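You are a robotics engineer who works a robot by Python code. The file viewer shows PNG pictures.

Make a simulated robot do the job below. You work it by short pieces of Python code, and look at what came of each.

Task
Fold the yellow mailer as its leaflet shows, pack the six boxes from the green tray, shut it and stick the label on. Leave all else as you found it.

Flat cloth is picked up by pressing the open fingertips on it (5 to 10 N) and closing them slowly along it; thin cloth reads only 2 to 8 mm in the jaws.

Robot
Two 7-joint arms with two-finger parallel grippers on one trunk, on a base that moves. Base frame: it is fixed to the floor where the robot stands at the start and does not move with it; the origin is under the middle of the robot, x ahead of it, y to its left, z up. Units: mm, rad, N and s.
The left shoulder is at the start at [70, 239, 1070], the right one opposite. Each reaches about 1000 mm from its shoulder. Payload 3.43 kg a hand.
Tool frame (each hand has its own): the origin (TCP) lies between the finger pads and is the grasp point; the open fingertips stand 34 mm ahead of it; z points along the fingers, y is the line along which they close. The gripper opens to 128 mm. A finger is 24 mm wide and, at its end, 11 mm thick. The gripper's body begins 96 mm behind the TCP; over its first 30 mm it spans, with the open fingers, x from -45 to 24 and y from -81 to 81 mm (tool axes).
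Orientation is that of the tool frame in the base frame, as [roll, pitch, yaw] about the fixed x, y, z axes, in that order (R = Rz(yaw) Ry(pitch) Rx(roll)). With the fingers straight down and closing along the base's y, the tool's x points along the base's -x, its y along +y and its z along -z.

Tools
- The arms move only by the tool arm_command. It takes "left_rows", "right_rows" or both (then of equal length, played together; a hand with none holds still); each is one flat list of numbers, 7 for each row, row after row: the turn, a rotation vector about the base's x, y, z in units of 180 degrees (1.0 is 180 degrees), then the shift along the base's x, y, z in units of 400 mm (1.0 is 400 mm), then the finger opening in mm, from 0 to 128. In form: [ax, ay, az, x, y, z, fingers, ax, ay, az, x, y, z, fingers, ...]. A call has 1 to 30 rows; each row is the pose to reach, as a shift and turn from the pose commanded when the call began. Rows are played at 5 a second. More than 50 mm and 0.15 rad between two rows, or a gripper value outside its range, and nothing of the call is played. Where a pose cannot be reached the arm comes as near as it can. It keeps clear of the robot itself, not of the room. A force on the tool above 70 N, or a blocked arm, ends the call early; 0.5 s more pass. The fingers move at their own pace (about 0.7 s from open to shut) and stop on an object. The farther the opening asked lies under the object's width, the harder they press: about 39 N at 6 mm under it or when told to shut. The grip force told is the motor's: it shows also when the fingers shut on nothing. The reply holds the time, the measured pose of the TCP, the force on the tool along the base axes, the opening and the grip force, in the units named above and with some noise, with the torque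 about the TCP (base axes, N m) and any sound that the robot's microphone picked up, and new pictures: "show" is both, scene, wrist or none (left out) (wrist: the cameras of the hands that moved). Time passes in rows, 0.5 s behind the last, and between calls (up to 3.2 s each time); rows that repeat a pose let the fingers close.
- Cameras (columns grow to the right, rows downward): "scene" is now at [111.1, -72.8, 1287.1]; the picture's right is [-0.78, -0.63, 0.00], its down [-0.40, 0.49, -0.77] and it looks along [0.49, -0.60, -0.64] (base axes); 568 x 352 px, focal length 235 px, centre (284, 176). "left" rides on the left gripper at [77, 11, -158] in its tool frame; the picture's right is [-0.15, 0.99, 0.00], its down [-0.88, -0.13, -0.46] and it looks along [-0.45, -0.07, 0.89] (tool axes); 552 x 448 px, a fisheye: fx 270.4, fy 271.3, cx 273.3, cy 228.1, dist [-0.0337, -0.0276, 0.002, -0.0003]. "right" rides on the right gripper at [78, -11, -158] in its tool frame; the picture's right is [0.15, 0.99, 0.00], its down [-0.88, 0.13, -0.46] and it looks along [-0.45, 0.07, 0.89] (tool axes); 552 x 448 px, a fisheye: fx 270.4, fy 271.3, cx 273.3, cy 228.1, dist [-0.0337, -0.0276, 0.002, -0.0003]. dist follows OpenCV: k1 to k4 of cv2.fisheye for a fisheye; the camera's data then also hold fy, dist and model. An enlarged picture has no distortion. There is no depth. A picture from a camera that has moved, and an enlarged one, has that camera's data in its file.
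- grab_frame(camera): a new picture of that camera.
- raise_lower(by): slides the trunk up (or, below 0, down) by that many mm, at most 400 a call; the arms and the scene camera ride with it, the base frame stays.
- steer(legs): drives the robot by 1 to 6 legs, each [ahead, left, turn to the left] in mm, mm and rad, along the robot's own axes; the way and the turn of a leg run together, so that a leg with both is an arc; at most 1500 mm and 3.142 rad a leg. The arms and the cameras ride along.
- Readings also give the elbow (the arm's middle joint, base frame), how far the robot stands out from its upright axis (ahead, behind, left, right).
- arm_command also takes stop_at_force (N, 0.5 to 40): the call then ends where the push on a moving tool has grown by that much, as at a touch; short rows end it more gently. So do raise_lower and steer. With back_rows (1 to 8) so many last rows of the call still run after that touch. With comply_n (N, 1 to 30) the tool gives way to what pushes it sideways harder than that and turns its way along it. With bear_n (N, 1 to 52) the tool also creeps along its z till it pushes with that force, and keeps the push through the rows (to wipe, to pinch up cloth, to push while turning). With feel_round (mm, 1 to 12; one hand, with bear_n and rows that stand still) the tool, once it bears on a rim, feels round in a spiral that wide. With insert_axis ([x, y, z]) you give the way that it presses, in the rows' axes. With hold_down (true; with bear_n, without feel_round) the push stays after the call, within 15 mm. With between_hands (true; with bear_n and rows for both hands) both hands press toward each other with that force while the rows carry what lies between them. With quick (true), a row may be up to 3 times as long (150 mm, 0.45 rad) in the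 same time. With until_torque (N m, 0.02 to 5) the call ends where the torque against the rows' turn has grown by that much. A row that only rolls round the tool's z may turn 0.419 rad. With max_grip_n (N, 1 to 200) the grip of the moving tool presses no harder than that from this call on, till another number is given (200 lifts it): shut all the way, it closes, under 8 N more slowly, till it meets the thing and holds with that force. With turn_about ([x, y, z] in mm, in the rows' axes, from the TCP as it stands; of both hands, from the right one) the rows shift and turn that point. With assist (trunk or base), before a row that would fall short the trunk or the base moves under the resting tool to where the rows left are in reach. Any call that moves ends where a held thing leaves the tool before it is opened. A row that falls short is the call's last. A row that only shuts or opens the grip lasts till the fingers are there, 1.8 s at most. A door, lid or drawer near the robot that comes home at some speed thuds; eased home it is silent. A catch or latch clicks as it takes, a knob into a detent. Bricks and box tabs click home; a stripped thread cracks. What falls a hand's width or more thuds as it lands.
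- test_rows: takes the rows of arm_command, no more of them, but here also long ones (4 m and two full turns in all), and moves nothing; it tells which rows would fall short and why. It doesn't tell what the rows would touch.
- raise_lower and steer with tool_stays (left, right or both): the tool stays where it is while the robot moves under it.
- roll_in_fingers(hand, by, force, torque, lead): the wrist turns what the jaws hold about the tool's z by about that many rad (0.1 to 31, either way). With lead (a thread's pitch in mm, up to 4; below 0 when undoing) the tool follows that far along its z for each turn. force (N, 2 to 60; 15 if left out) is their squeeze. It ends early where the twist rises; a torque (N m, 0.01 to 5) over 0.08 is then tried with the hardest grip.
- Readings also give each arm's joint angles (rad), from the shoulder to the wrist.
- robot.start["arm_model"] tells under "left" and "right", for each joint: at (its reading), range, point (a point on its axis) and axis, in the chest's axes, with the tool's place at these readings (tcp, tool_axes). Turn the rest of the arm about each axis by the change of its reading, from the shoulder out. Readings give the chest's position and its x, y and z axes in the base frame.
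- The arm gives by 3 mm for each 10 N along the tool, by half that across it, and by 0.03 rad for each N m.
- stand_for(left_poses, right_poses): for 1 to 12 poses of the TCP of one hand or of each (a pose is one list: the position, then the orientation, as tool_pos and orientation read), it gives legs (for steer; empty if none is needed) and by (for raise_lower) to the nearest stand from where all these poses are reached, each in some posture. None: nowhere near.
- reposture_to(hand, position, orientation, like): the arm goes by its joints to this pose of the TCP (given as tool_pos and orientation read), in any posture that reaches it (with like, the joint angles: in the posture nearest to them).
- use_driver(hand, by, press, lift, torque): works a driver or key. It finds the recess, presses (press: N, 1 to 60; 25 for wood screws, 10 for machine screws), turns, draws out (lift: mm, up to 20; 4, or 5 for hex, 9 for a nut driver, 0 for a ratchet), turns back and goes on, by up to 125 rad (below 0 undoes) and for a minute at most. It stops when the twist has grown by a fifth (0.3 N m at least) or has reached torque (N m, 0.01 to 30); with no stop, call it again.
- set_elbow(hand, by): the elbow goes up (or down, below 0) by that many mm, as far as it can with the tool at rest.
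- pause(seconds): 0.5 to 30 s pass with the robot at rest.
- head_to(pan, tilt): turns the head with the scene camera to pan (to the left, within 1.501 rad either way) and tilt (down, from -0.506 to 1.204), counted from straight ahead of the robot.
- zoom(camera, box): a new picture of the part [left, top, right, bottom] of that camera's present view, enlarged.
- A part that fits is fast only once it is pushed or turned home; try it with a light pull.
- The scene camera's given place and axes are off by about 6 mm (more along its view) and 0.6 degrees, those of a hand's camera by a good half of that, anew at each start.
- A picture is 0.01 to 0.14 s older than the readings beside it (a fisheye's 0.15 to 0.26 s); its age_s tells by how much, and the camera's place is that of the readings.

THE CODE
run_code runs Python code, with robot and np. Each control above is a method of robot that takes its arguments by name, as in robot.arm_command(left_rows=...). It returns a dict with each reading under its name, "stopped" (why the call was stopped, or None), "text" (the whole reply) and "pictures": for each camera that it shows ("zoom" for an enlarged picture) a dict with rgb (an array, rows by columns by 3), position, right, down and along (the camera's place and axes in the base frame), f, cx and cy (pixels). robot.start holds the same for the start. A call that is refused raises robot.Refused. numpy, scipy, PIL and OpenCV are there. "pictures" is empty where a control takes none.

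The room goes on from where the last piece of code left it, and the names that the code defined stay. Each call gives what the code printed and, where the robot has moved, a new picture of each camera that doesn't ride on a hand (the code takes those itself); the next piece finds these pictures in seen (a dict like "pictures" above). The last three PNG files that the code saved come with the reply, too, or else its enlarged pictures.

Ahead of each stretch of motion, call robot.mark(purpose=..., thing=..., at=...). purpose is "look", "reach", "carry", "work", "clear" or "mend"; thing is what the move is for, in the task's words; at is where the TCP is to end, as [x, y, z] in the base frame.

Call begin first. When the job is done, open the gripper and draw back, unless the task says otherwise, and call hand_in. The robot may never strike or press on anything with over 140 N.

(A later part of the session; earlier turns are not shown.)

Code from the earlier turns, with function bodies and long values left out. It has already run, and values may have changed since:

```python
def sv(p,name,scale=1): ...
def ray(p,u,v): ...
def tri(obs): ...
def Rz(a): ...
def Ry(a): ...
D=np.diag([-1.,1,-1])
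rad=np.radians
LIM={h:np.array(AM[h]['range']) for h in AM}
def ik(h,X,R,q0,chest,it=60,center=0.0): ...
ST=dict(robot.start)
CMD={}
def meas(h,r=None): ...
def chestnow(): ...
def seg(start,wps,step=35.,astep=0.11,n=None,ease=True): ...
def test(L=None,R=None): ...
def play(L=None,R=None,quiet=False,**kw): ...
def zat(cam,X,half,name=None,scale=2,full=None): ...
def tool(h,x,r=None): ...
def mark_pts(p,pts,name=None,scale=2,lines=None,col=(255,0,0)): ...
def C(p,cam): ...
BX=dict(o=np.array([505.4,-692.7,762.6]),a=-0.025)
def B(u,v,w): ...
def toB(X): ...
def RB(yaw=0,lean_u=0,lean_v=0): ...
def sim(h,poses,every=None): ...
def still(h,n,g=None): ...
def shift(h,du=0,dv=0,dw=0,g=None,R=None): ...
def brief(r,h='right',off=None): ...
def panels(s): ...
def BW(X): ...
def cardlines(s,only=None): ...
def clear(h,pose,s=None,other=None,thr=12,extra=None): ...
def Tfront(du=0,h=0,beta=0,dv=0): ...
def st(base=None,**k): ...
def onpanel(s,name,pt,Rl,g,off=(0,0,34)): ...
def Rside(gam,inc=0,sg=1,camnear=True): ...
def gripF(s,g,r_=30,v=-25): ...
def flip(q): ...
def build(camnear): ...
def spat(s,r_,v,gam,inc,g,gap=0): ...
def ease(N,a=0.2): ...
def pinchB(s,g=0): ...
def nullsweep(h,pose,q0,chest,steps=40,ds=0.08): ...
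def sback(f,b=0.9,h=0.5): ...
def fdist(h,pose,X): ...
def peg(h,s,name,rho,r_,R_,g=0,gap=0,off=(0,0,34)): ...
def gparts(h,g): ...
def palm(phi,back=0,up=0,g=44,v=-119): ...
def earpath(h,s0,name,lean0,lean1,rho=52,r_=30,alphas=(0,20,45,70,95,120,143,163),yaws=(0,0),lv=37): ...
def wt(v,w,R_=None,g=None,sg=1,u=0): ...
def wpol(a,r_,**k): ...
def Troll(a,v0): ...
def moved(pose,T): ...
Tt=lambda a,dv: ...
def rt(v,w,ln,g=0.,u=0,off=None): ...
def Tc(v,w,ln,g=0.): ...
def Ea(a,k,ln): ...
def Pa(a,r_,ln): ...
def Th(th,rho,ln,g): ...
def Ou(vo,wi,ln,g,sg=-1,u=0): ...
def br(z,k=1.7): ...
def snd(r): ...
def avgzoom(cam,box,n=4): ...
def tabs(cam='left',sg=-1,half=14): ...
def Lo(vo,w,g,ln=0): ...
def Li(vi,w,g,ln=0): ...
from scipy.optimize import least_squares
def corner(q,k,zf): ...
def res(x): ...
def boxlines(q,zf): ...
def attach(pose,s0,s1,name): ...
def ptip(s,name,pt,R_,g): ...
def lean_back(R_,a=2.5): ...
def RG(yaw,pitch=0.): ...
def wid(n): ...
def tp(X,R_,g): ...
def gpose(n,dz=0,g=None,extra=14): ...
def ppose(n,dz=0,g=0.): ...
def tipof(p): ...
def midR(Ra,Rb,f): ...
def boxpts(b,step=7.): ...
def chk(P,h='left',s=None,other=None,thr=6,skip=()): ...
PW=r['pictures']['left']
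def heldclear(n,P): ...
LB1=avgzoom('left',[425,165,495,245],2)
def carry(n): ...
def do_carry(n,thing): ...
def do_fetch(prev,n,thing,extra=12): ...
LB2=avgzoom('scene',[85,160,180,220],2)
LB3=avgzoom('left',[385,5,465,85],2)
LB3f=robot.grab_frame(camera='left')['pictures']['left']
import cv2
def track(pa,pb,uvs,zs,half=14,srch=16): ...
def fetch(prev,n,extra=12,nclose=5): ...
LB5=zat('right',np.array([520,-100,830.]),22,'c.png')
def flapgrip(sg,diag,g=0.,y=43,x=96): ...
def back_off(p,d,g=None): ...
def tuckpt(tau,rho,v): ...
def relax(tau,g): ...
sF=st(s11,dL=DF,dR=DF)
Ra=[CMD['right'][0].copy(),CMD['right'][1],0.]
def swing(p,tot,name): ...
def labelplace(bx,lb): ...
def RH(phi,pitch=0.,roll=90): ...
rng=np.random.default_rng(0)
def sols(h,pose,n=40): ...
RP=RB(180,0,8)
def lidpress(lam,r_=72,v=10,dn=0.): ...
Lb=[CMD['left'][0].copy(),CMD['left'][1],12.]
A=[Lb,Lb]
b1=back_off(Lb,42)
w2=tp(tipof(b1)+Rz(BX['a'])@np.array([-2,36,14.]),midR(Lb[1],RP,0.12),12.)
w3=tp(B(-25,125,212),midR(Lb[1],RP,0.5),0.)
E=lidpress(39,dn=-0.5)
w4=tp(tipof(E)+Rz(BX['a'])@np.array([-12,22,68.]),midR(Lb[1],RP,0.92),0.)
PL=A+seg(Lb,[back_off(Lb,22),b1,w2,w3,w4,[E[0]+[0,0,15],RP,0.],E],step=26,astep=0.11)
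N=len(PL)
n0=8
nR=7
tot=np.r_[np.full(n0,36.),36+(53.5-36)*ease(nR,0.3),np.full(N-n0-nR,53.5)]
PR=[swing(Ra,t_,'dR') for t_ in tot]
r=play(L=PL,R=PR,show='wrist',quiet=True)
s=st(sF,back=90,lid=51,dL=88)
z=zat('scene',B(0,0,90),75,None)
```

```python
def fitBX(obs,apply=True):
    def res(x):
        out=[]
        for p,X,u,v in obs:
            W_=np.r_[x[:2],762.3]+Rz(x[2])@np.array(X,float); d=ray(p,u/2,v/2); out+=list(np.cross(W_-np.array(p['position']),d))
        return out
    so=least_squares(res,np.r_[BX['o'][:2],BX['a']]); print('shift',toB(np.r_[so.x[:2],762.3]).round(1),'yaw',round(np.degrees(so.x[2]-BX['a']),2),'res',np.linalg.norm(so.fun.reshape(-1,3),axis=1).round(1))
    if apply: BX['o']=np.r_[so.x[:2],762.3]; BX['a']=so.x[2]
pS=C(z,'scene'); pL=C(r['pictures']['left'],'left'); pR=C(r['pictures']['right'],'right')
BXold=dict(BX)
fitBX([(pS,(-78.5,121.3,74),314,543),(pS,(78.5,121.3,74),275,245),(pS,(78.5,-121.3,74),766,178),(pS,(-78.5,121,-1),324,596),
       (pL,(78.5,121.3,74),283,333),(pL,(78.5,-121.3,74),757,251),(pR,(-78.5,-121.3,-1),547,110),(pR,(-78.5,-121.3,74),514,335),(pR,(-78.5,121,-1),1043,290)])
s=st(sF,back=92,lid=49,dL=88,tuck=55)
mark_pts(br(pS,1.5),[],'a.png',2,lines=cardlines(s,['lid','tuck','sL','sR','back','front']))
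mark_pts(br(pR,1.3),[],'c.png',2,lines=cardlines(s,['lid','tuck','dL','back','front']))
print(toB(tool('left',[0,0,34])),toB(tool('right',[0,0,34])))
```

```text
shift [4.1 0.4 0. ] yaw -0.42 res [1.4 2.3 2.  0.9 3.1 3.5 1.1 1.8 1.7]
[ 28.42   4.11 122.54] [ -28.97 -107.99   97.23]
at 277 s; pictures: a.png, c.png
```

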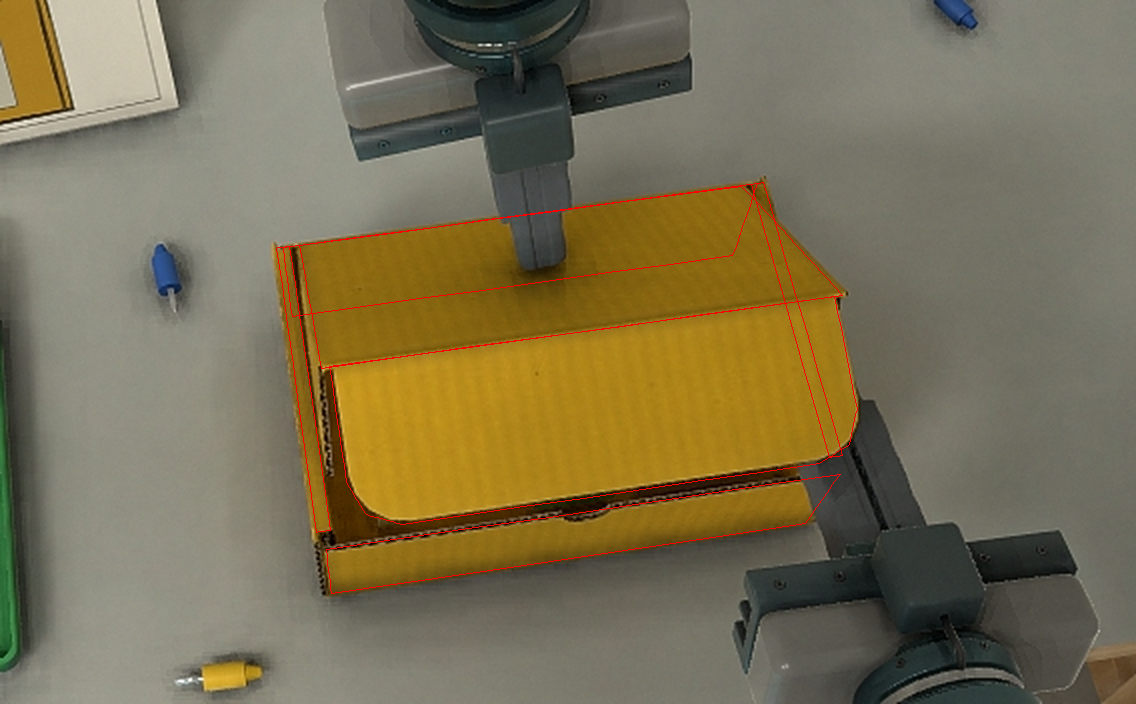

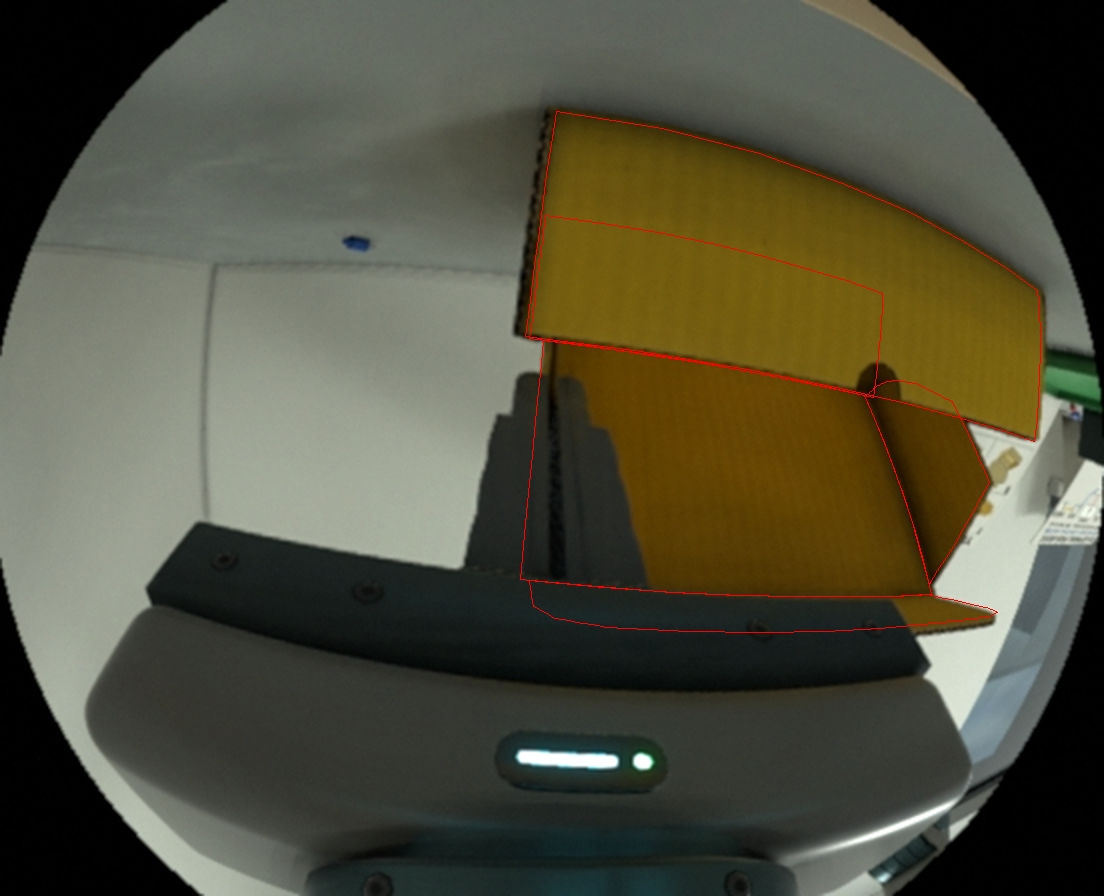

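```python
RT=RB(0,-75,0); VT=-22
def sl(lam,tau,back=90.5): return st(sF,back=back,lid=180-back-lam,tuck=tau,dL=88,dR=88)
def tuckpush(lam,tau,rho=44,gap=0.,back=90.5):
    M=panels(sl(lam,tau,back))['tuck'][0]; X=BW((M@np.array([rho,VT,-1.1-gap,1]))[:3])
    return [X-RT@np.array([11.,0,33.]),RT,0.]
def lidpress(lam,r_=72,v=9,dn=0.,back=91.5):
    M=panels(sl(lam,55,back))['lid'][0]; X=BW((M@np.array([r_,v,-1.1+dn,1]))[:3])
    return [X-RP@np.array([-10.5,-5,34.]),RP,0.]
print('left now vs model',(CMD['left'][0]-lidpress(39)[0]).round(1),(meas('left')[0]-lidpress(39)[0]).round(1))
Rb=[CMD['right'][0].copy(),CMD['right'][1],12.]
b1=back_off(Rb,44); Rbx=Rz(BX['a'])
w2=tp(tipof(b1)+Rbx@np.array([-3,-30,18.]),midR(Rb[1],RT,0.4),0.)
w3=tp(B(-84,-128,180),RT,0.)
c0=tuckpush(39,55,gap=8,back=92); w4=[c0[0]+Rbx@np.array([0,-35,10.]),RT,0.]
P1=[Rb,Rb]+seg(Rb,[back_off(Rb,22),b1,w2,w3,w4,c0],step=26)
for i,p in enumerate(P1): p[2]=12. if i<7 else 0.
LT=[(39,55),(38.5,64),(37.5,74),(36,84),(34,93),(32,100),(30,105),(29,106.5)]
P2=[tuckpush(l,t_) for l,t_ in LT]
PR=P1+P2; PL=still('left',len(P1))+[lidpress(l,dn=1.0) for l,t_ in LT]
SS_=[sl(39,55,92)]*len(P1)+[sl(l,t_) for l,t_ in LT]
for i in range(len(PR)): print(i,toB(tipof(PR[i])).round(),clear('right',PR[i],SS_[i],PL[i],thr=10))
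print('tuck tip',(panels(SS_[-1])['tuck'][0]@[68,0,0,1]).round(1))
o=sim('right',PR); rr=test(L=PL,R=PR)
```

```text
left now vs model [-1.9  0.8  0.4] [-1.9  0.1  2.7]
0 [ -29. -109.   97.] f+/dR:8 f-/dR:2
1 [ -29. -109.   97.] f+/dR:8 f-/dR:2
2 [ -37. -109.   99.] f+/dR:8 f-/dR:2
3 [ -58. -108.  105.] f+/dR:9 f-/dR:3
4 [ -73. -112.  112.] 
5 [ -74. -137.  124.] 
6 [ -78. -137.  146.] 
7 [ -83. -132.  173.] 
8 [ -84. -123.  181.] 
9 [ -83. -102.  182.] 
10 [-82. -74. 183.] 
11 [-82. -50. 182.] 
12 [-82. -29. 176.] 
13 [-82. -22. 173.] f+/tuck:8 f-/tuck:8
14 [-77. -22. 165.] f+/tuck:-0 f-/tuck:-0
15 [-76. -22. 158.] f+/tuck:-0 f-/tuck:-0
16 [-73. -22. 148.] f+/tuck:-0 f-/tuck:-0
17 [-70. -22. 138.] f+/tuck:-0 f-/tuck:-0
18 [-66. -22. 129.] f+/tuck:0 f-/tuck:0
19 [-63. -22. 121.] f+/tuck:0 f-/tuck:0
20 [-60. -22. 115.] f+/tuck:0 f-/tuck:0
21 [-60. -22. 112.] f+/tuck:-1 f-/tuck:-1
tuck tip [-67.8   0.   78.4   1. ]
right n 22 maxerr 0.3 qend [-0.59  0.14 -0.36  2.05 -1.24 -0.39  1.22] margin [0.45 0.54 2.13 0.21 1.62 1.45 1.71] elbow y min -884.0 z min 1013.0 end [-148. -769. 1015.]
every row is in reach
at 277 s; pictures: scene
```

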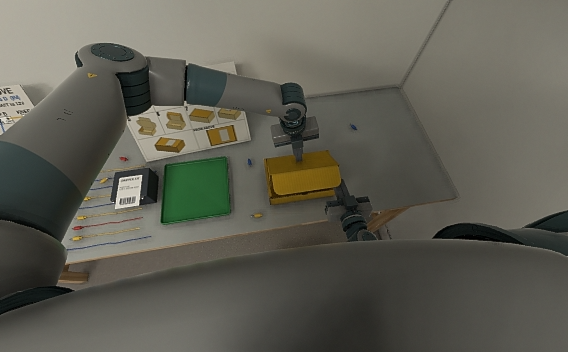

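```python
offL=CMD['left'][0]-lidpress(39)[0]
def LP(l,dn=0.): q=lidpress(l,dn=dn); q[0]=q[0]+offL; return q
PL=still('left',len(P1))+[LP(l) for l,t_ in LT]
robot.mark(purpose='work',thing='tuck flap of the yellow mailer',at=[float(x) for x in PR[-1][0]])
r=play(L=PL,R=PR,show='wrist',quiet=True)
brief(r,'left',[0,0,34]); brief(r,'right',[0,0,34]); print(snd(r))
s=sl(29,106.5)
mark_pts(br(C(r['pictures']['right'],'right'),1.3),[],'c.png',2,lines=cardlines(s,['lid','tuck','front']))
z=zat('scene',B(0,0,90),60,None); mark_pts(br(C(z,'scene'),1.5),[],'a.png',2,lines=cardlines(s,['lid','tuck','sL','sR','back','front'])); sv(br(z,1.5),'b.png',2)
```

```text
t 281.7 left tipB [ 21.2   4.7 111.6] F_B [2.6 0.2 0.8] M [-0.01 -0.07 -0.05] w 0.2 30.5  []
t 281.7 right tipB [-62.5 -20.1 110.8] F_B [-4.9 -1.1  1.8] M [ 0.01  0.01 -0.02] w 0.0 30.1  []
[]
at 282 s; pictures: scene, c.png, a.png, b.png
```

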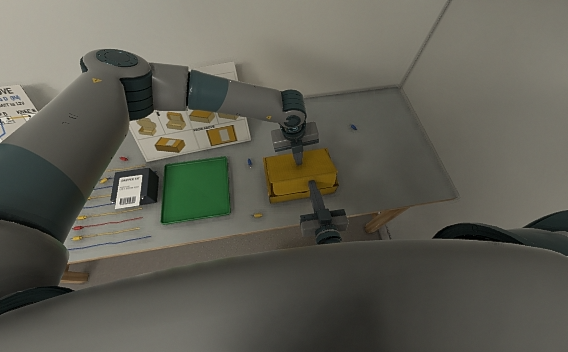

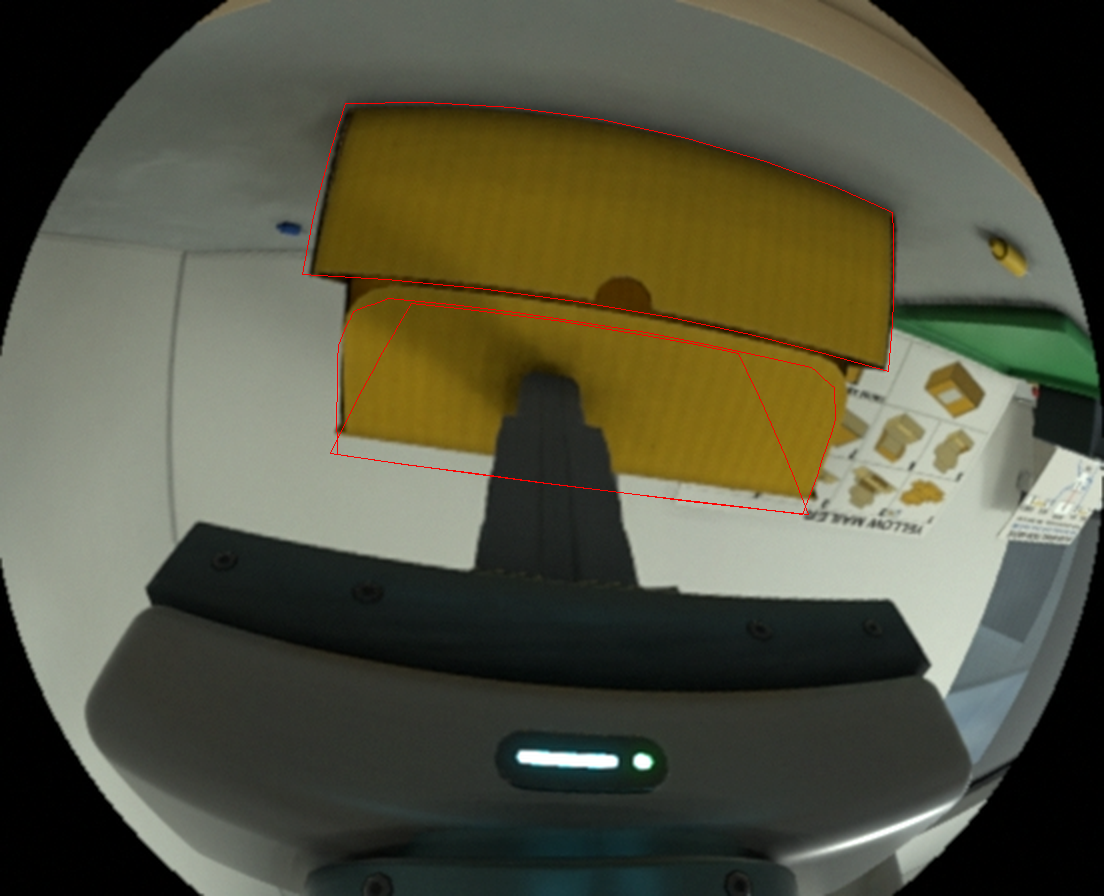

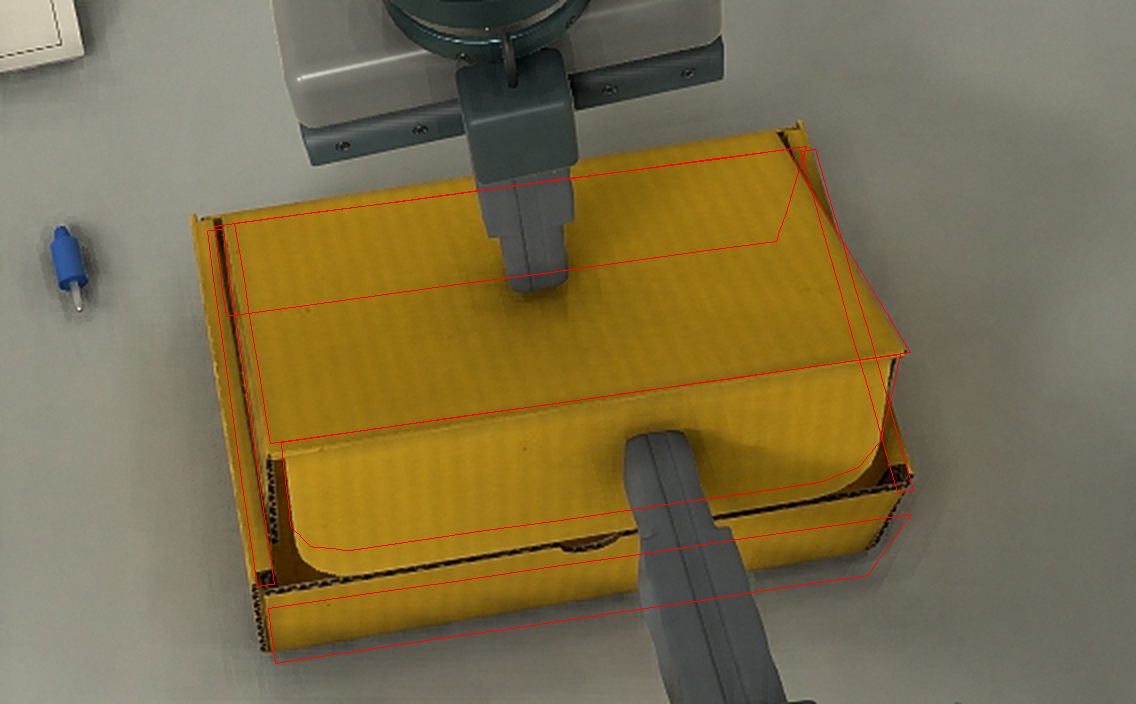

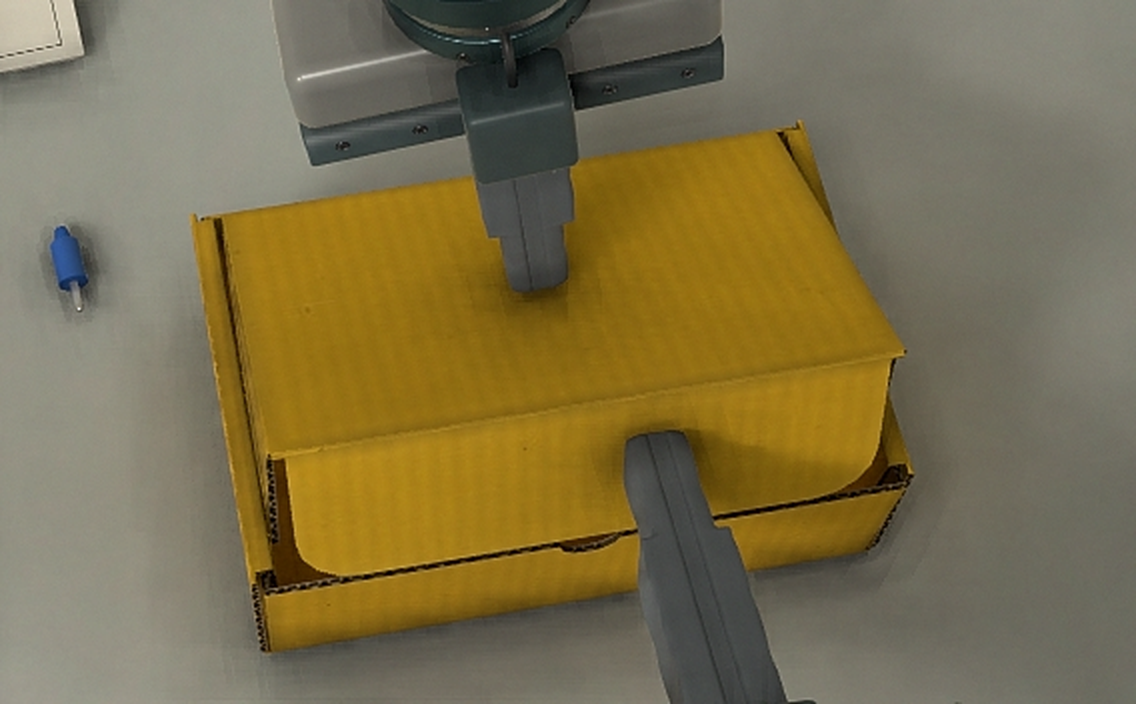

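```python
pS=C(z,'scene'); pR=C(r['pictures']['right'],'right'); pL=C(r['pictures']['left'],'left')
fitBX([(pS,(-78.5,121.3,74),253,585),(pS,(78.5,121.3,74),194,215),(pS,(78.5,-121.3,74),802,121),(pS,(-78.5,121,-1),263,651),(pS,(-78.5,-121.3,74),914,475),(pS,(-78.5,-121,-1),869,548)])
zr=zat('right',B(-80,0,72),30,None); sv(br(zr,2),'a.png',2)
zs=zat('scene',B(-80,50,72),24,None); sv(br(zs,1.6),'b.png',2)
for nm,a,b in [('lid front left',(268,455),(815,498)),('lid front right',(905,351),(337,431))]:
    X,e=tri([(pS,a[0]/2,a[1]/2),(pR,b[0]/2,b[1]/2)]); print(nm,toB(X).round(1),np.round(e,1))
print('right tip lower corner',toB(tool('right',[11,0,33])).round(1),'upper',toB(tool('right',[-11,0,33])).round(1),'left',toB(tool('left',[-10.5,-5,34])).round(1))
s=sl(25,98,92); mark_pts(br(pS,1.5),[],'c.png',2,lines=cardlines(s,['lid','tuck','sL','sR','back','front'])); print((panels(s)['tuck'][0]@[68,0,0,1]).round(1),(panels(s)['tuck'][0]@[0,0,0,1]).round(1))
```

```text
shift [8.  1.8 0. ] yaw 1.22 res [0.8 1.6 1.1 1.8 1.  2. ]
lid front left [-58.8 110.3 136.3] [0. 0.]
lid front right [ -58.  -110.3  136. ] [1. 1.]
right tip lower corner [-74.8 -20.3 100.5] upper [-69.1 -20.4 121.7] left [  2.9   7.8 110.9]
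[-79.6   0.   70.5   1. ] [-59.7   0.  135.5   1. ]
at 282 s; pictures: a.png, b.png, c.png
```

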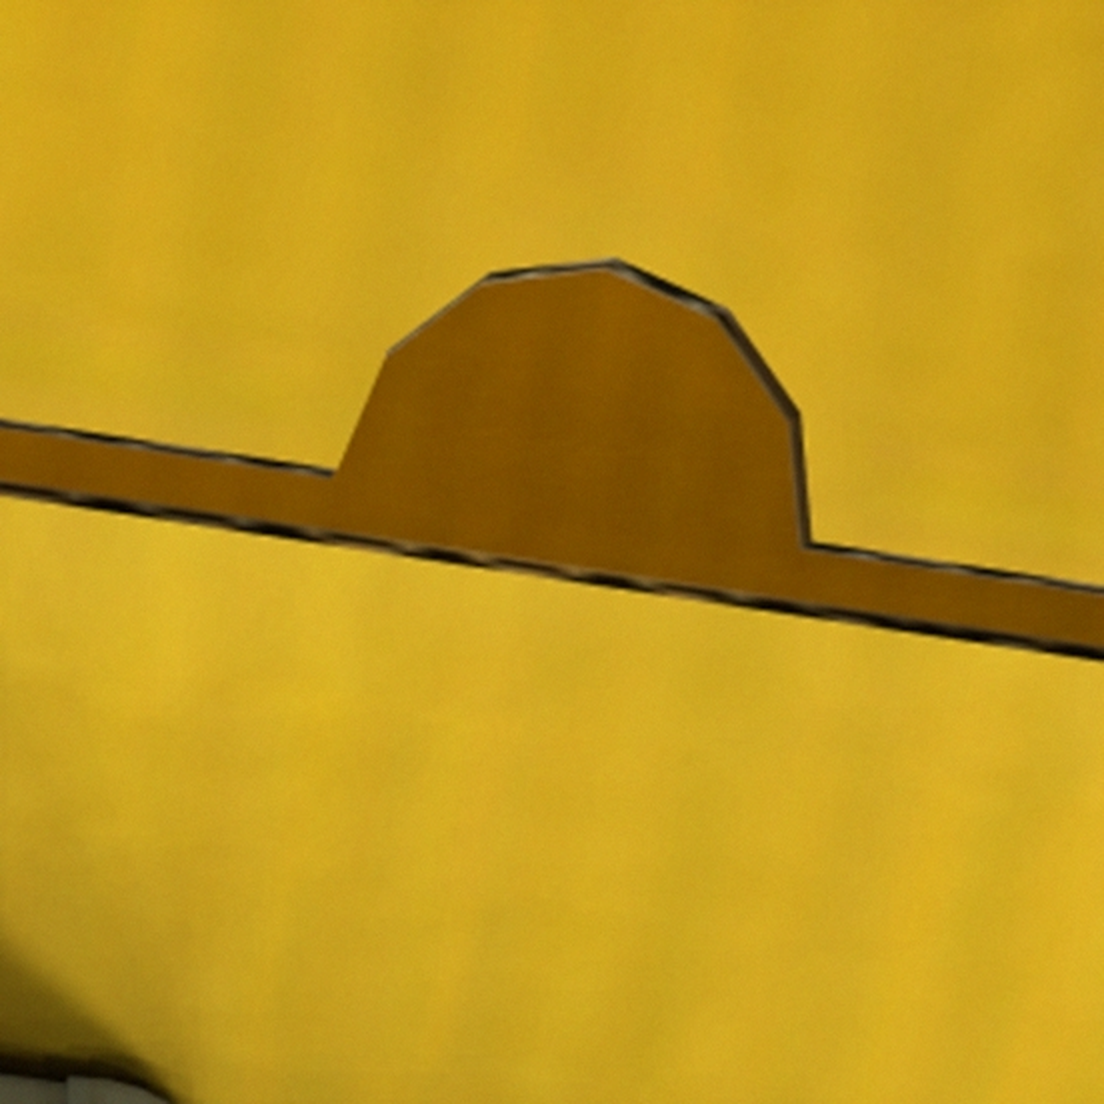

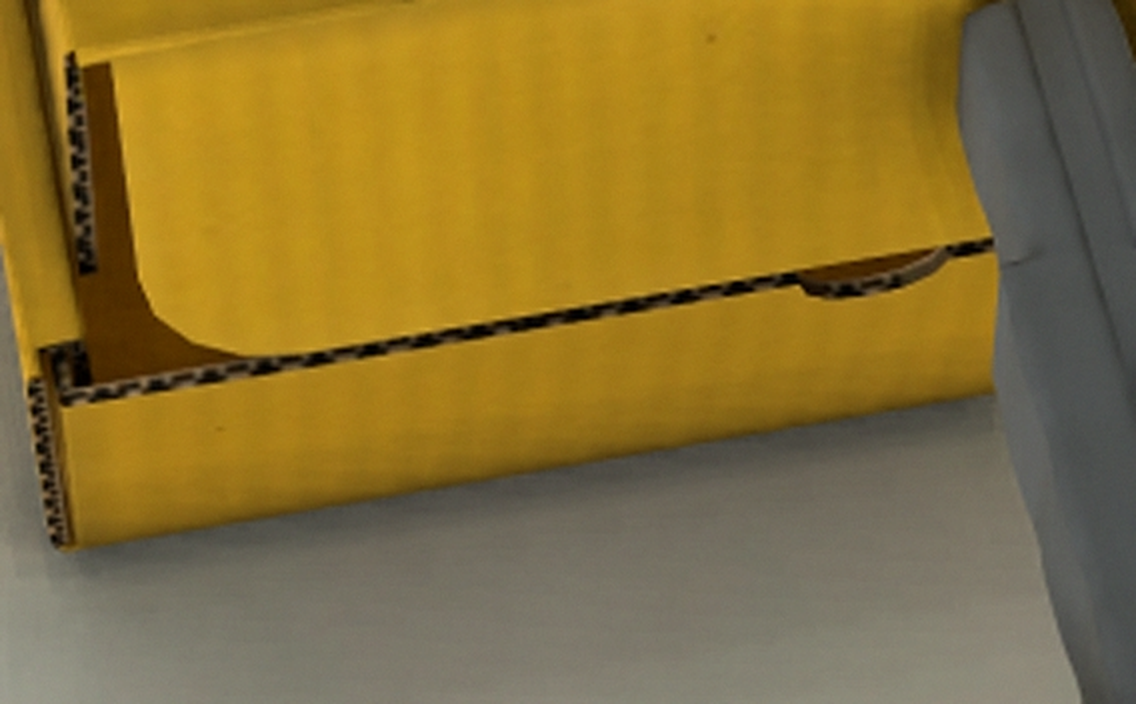

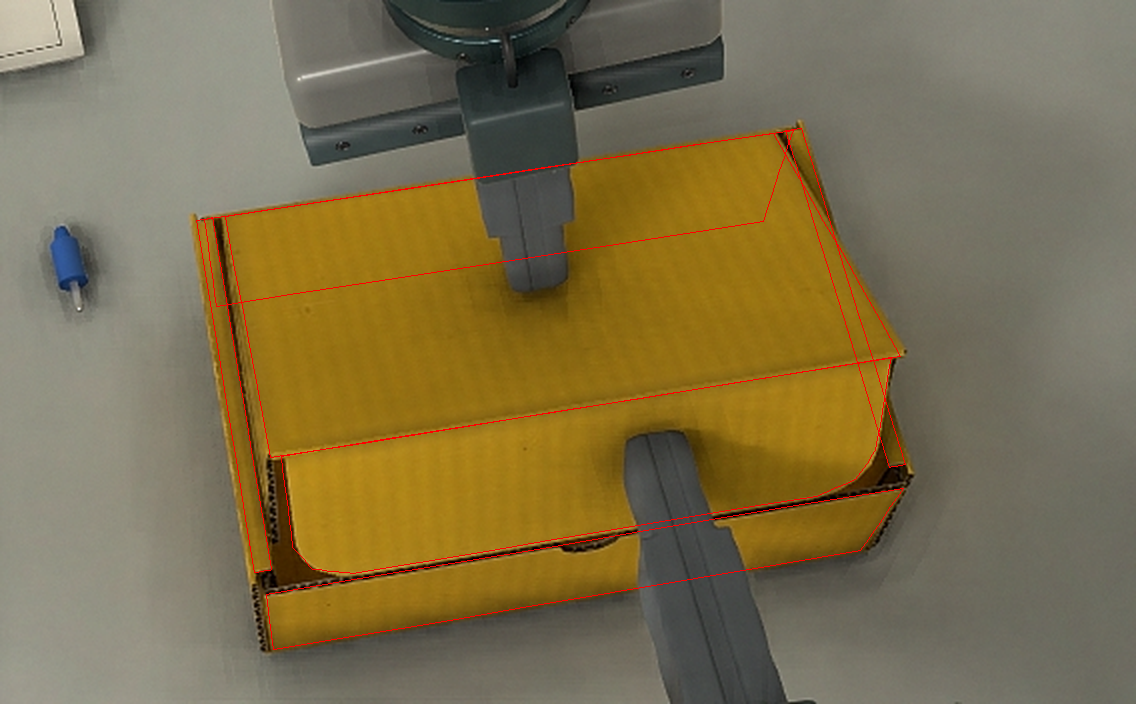

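```python
Rbx=Rz(BX['a']); oc=np.array([11.,0,33.])
Xc=CMD['right'][0]+CMD['right'][1]@oc; R1_=CMD['right'][1]; RT2=RB(0,-86,0)
PR=[[Xc+Rbx@np.array([du,0,dw])-midR(R1_,RT2,f)@oc,midR(R1_,RT2,f),0.] for du,dw,f in [(0.3,0.4,0.25),(1.2,1.0,0.6),(3,1.6,0.9),(5,2,1),(6.5,2.2,1)]]
PL=[list(shift('left',du,0,0,0.)) for du in (-0.4,-0.8,-1.2,-1.5,-1.5)]
rr=test(L=PL,R=PR); assert 'every row is in reach' in rr['text']
robot.mark(purpose='work',thing='tuck flap of the yellow mailer',at=[float(x) for x in PR[-1][0]])
r=play(L=PL,R=PR,show='wrist',quiet=True)
brief(r,'left',[0,0,34]); brief(r,'right',[11,0,33]); print(snd(r))
zr=zat('right',B(-80,0,72),30,None); sv(br(zr,2),'a.png',1)
zs=zat('scene',B(-80,50,72),24,None); sv(br(zs,1.6),'b.png',2)
z=zat('scene',B(0,0,90),60,None); mark_pts(br(C(z,'scene'),1.5),[],'c.png',2,lines=cardlines(sl(25,102,92),['lid','tuck','sL','sR','back','front']))
```

```text
every row is in reach
t 283.1 left tipB [ 13.    2.2 110.2] F_B [5.3 1.1 3.7] M [ 0.03 -0.11 -0.03] w 0.2 30.6  []
t 283.1 right tipB [-68.1 -22.  101.8] F_B [-4.7 -1.5 -1. ] M [-0.01  0.11 -0.05] w 0.0 30.6  []
[]
at 283 s; pictures: scene, a.png, b.png, c.png
```

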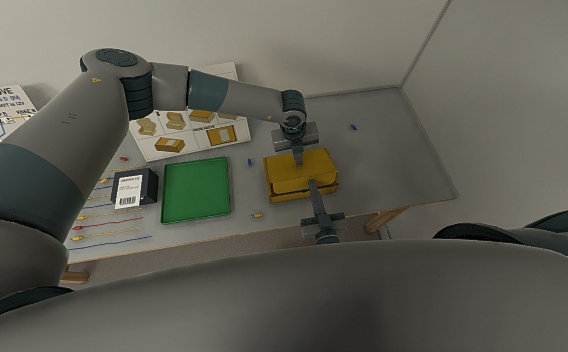

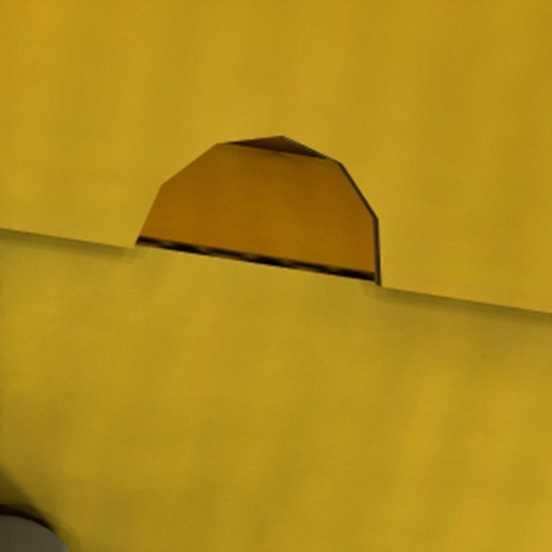

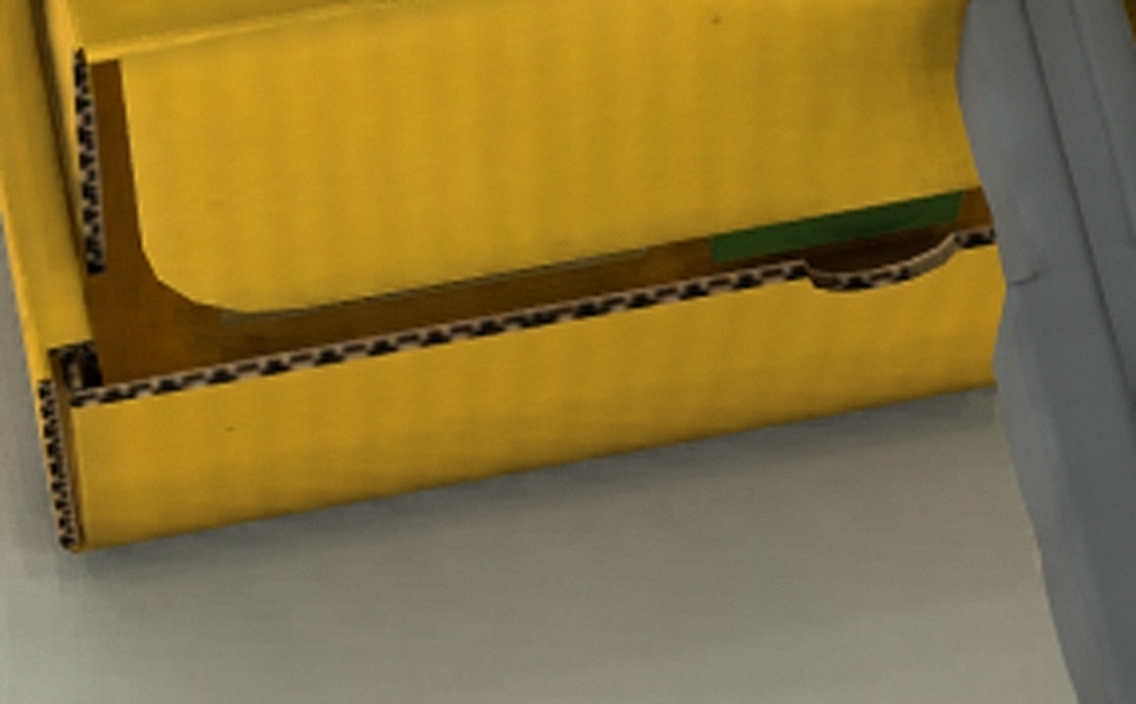

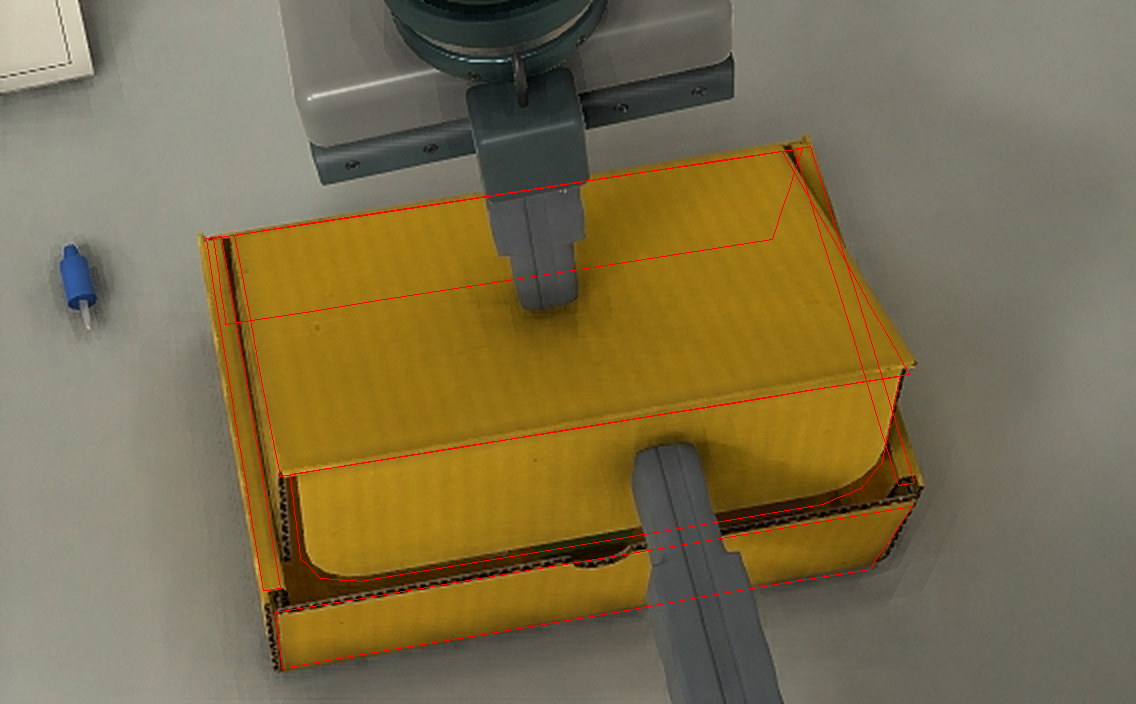

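```python
print(toB(tipof(CMD['left'])).round(1),toB(CMD['right'][0]+CMD['right'][1]@oc).round(1))
vL=toB(tipof(CMD['left']))[1]
PL=[tp(B(u,vL,w),RP,0.) for u,w in [(10.5,106.5),(10,103),(9.5,99.5),(9,97.5),(8.5,95),(7.5,90.5),(6.5,85.5),(6,80.5),(6,76.5),(6,73.5),(6,71.5),(6,71.5),(6,71.5)]]
PR=[list(shift('right',du,0,dw,0.)) for du,dw in [(-0.5,-3),(-1.5,-8),(-3,-13),(-6,-15),(-14,-15),(-26,-13),(-36,-10),(-40,-9)]]
rr=test(L=PL,R=PR); assert 'every row is in reach' in rr['text']
robot.mark(purpose='work',thing='lid of the yellow mailer',at=[float(x) for x in PL[-1][0]])
r=play(L=PL,R=PR,show='wrist',quiet=True)
brief(r,'left',[0,0,34]); brief(r,'right',[11,0,33]); print(snd(r))
sv(br(r['pictures']['right'],1.4),'a.png',2)
z=zat('scene',B(0,0,60),60,None); sv(br(z,1.5),'c.png',2)
```

```text
[ 11.8   2.8 110. ] [-65.7 -22.2 104.2]
every row is in reach
t 286.3 left tipB [ 3.5  1.6 72.4] F_B [-1.2  2.4  4.5] M [0.12 0.08 0.  ] w 0.2 30.1  []
t 286.3 right tipB [-105.   -20.7   94.5] F_B [-0.2  0.6 -0.5] M [ 0.03 -0.03  0.02] w 0.0 30.2  []
[]
at 286 s; pictures: scene, a.png, c.png
```

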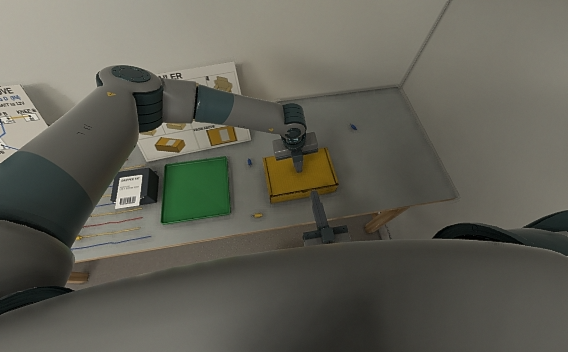

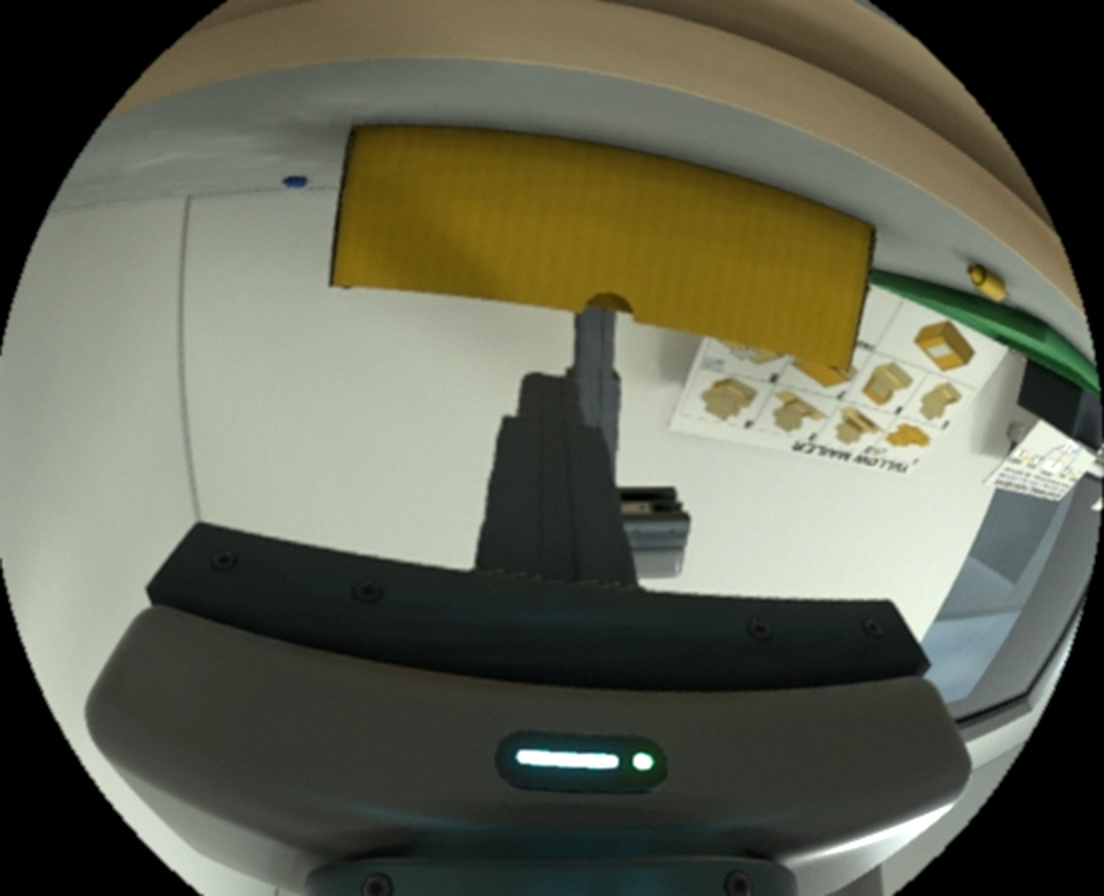

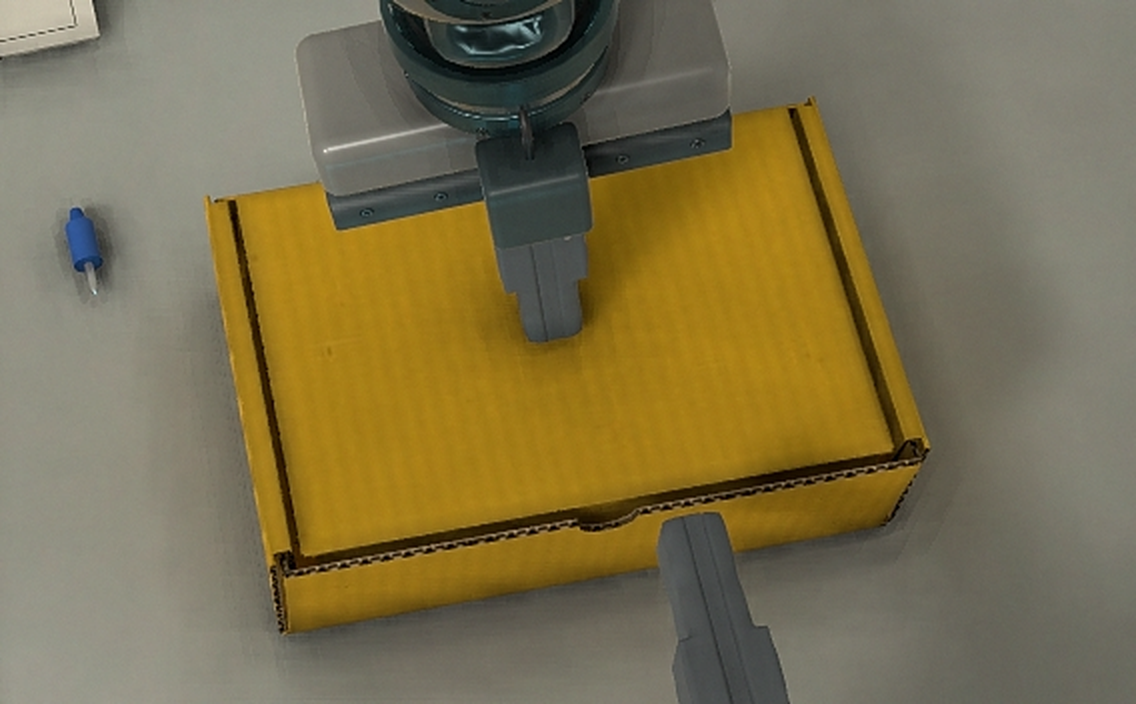

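```python
pS=C(z,'scene')
fitBX([(pS,(-78.5,121.3,74),271,566),(pS,(78.5,121.3,74),206,197),(pS,(78.5,-121.3,74),815,98),(pS,(-78.5,121,-1),281,632),(pS,(-78.5,-121.3,74),929,446),(pS,(-78.5,-121,-1),888,523)])
print(BX)
a1,a2,a3,a5,a3f=C(LB1,'left'),C(LB2,'scene'),C(LB3,'left'),C(LB5,'right'),C(LB3f,'left')
LB6=avgzoom('scene',[85,160,180,220],2); a6=C(LB6,'scene'); sv(br(LB6,1.2),'a.png',2)
def T3(nm,*obs):
    X,e=tri([(p,u/2,v/2) for p,u,v in obs]); print(nm,X.round(1),np.round(e,1)); return X
NR=T3('near right',(a1,332,401),(a2,652,540),(a3,259,161),(a5,351,523))
T3('near right (left cam only)',(a1,332,401),(a3,259,161))
NL=T3('near left',(a2,369,582),(a5,394,413),(C(PW,'left'),1043,319))
FRc=T3('far right',(a2,689,182),(a3f,876,352),(C(PW,'left'),887,583))
T3('bar near',(a1,125,748),(a2,706,450),(a3,103,624),(a5,455,555))
T3('bar far',(a1,122,822),(a2,704,429),(a3,102,716))
print(np.degrees(np.arctan2(*(FRc-NR)[1::-1])),np.degrees(np.arctan2(*(NL-NR)[1::-1]))-90,np.linalg.norm(FRc-NR),np.linalg.norm(NL-NR))
```

```text
shift [ 1.2 -0.5  0. ] yaw 0.71 res [1.  1.7 1.8 1.9 0.8 1.7]
{'o': array([ 494.62, -651.55,  762.3 ]), 'a': np.float64(-0.010622480635658607)}
near right [ 473.  -100.3  834.1] [0.7 0.9 2.1 3.3]
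near right (left cam only) [ 471.3 -101.4  835.3] [0.3 0.3]
near left [477.1 -21.3 832.6] [1.5 1.9 0.6]
far right [ 590.4 -100.1  828.7] [0.5 0.9 1.5]
bar near [ 497.2 -113.4  834.2] [0.4 0.4 2.  2.4]
bar far [ 503.  -113.9  835.3] [0.3 0.4 0.1]
0.10242068396161032 -2.953154363567876 117.54870483721032 79.09732744830234
at 286 s; pictures: a.png
```

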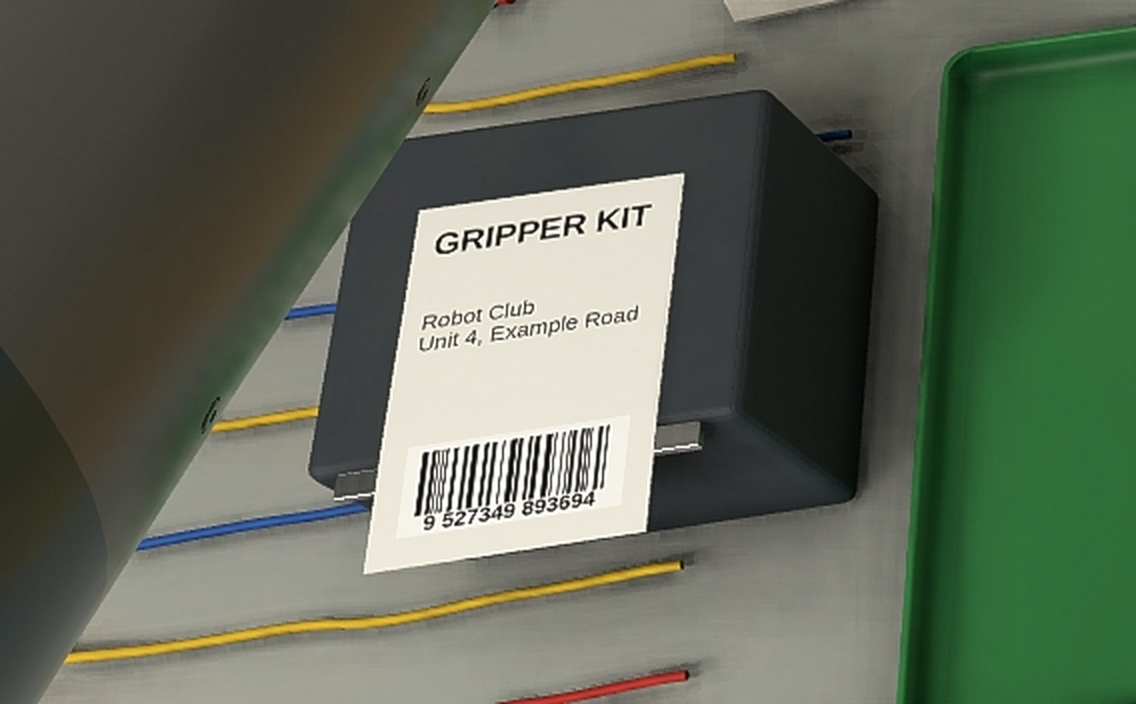

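```python
q0=np.array(ST['left_joint angles']); print(q0,ST['left_elbow'])
LAB=dict(c=np.array([474.0,-62.5,835.]),a=-2.5); DEL=-20.
def labgrip(d=18.,side=6.,pit=4.,roll=-90,g=22.,dz=0):
    X=LAB['c']+Rz(rad(LAB['a']))@np.array([d,side,dz]); return tp(X,Rz(rad(LAB['a']))@Ry(rad(pit))@RH(DEL,0,roll),g)
for roll in (-90,90):
    G=labgrip(roll=roll); S_=sols('left',G,40)
    S_.sort(key=lambda x:np.abs((x[1]-q0)*[1,1,1,1,0.7,0.7,0.7]).sum()-2*min(x[0],0.5))
    print('roll',roll)
    for m,q,E in S_[:5]: print('   ',round(m,2),q.round(2),E.round(),np.abs(q-q0).max().round(2))
    Pb=tp(B(-40,-14,90),Rz(BX['a'])@Ry(rad(9))@RH(DEL,0,roll),0); S_=sols('left',Pb,40)
    for m,q,E in S_[:5]: print('   box',round(m,2),q.round(2),E.round())
```

```text
[ 1.25  0.02 -1.96  1.5  -1.89  1.03  1.62] [493.9, -302.7, 1241.1]
roll -90
    0.67 [ 0.45  1.1  -1.9   1.39 -1.7  -1.31  1.38] [ 202.  106. 1183.] 2.35
    0.51 [ 0.55  1.08 -2.06  1.39 -1.64 -1.37  1.37] [ 220.  101. 1185.] 2.41
    0.75 [ 0.36  1.11 -1.75  1.39 -1.76 -1.25  1.38] [ 185.  109. 1180.] 2.29
    0.91 [ 0.06  1.1  -1.29  1.39 -1.95 -1.1   1.43] [ 137.  110. 1167.] 2.13
    0.88 [ 0.    1.1  -1.2   1.39 -1.99 -1.06  1.45] [ 127.  109. 1164.] 2.1
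   box 0.52 [ 0.37  0.12 -1.73  1.54 -1.11 -1.34  0.22] [ 244. -248.  986.]
   box 0.43 [ 0.59  0.05 -2.04  1.54 -0.89 -1.58  0.37] [ 317. -279. 1022.]
   box 0.38 [ 0.63  0.02 -2.11  1.54 -0.83 -1.63  0.41] [ 332. -290. 1032.]
   box 0.24 [ 0.77 -0.08 -2.32  1.54 -0.63 -1.77  0.57] [ 368. -331. 1066.]
   box 0.23 [-0.34 -0.17 -0.68  1.54 -1.98 -0.38  0.18] [ -27. -341.  984.]
roll 90
    0.93 [-0.22  1.03 -0.82  1.39  0.95  0.93  1.54] [  83.   99. 1146.] 2.84
    0.03 [ 0.81  0.96 -2.54  1.39  1.72  1.59  1.38] [ 282.   74. 1188.] 3.62
    0.65 [ 0.46  1.1  -1.91  1.39 -1.7  -1.32 -1.77] [ 204.  105. 1183.] 3.39
    0.73 [-0.42  0.84 -0.34  1.39  0.48  0.75  1.82] [  21.   61. 1107.] 2.37
    0.72 [-0.43  0.82 -0.29  1.39  0.42  0.73  1.86] [  15.   56. 1102.] 2.31
   box 0.3 [-0.28 -0.1  -0.79  1.54  1.34  0.49  0.09] [  -4. -317.  973.]
   box 0.22 [ 0.78 -0.1  -2.35  1.54  2.53  1.79  0.59] [ 372. -337. 1071.]
   box 0.2 [-0.36 -0.2  -0.63  1.54  1.07  0.34  0.24] [ -35. -352.  989.]
   box 0.1 [-0.36 -0.2  -0.63  1.54 -2.08 -0.33 -2.9 ] [ -36. -353.  989.]
   box 0.08 [-0.44 -0.32 -0.47  1.54  0.43  0.21  0.75] [ -60. -398. 1012.]
at 286 s; pictures: none, as the robot has not moved
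```

```python
PL=[list(shift('left',du,dv,dw,0.)) for du,dv,dw in [(-0.5,0,3),(-1,1,12),(-2,3,30),(-4,6,48),(-5,8,56)]]
robot.mark(purpose='clear',thing='lid of the yellow mailer',at=[float(x) for x in PL[-1][0]])
r=play(L=PL,show='wrist',quiet=True)
brief(r,'left',[0,0,34]); print(snd(r))
zr=zat('right',B(-75,-10,72),45,None); sv(br(zr,1.8),'a.png',2)
z=zat('scene',B(0,0,60),60,None); sv(br(z,1.5),'c.png',2)
```

```text
t 287.7 left tipB [ -1.   10.4 126. ] F_B [-0.6  0.2  0.1] M [0.   0.   0.01] w 0.2 30.5  []
[]
at 288 s; pictures: scene, a.png, c.png
```

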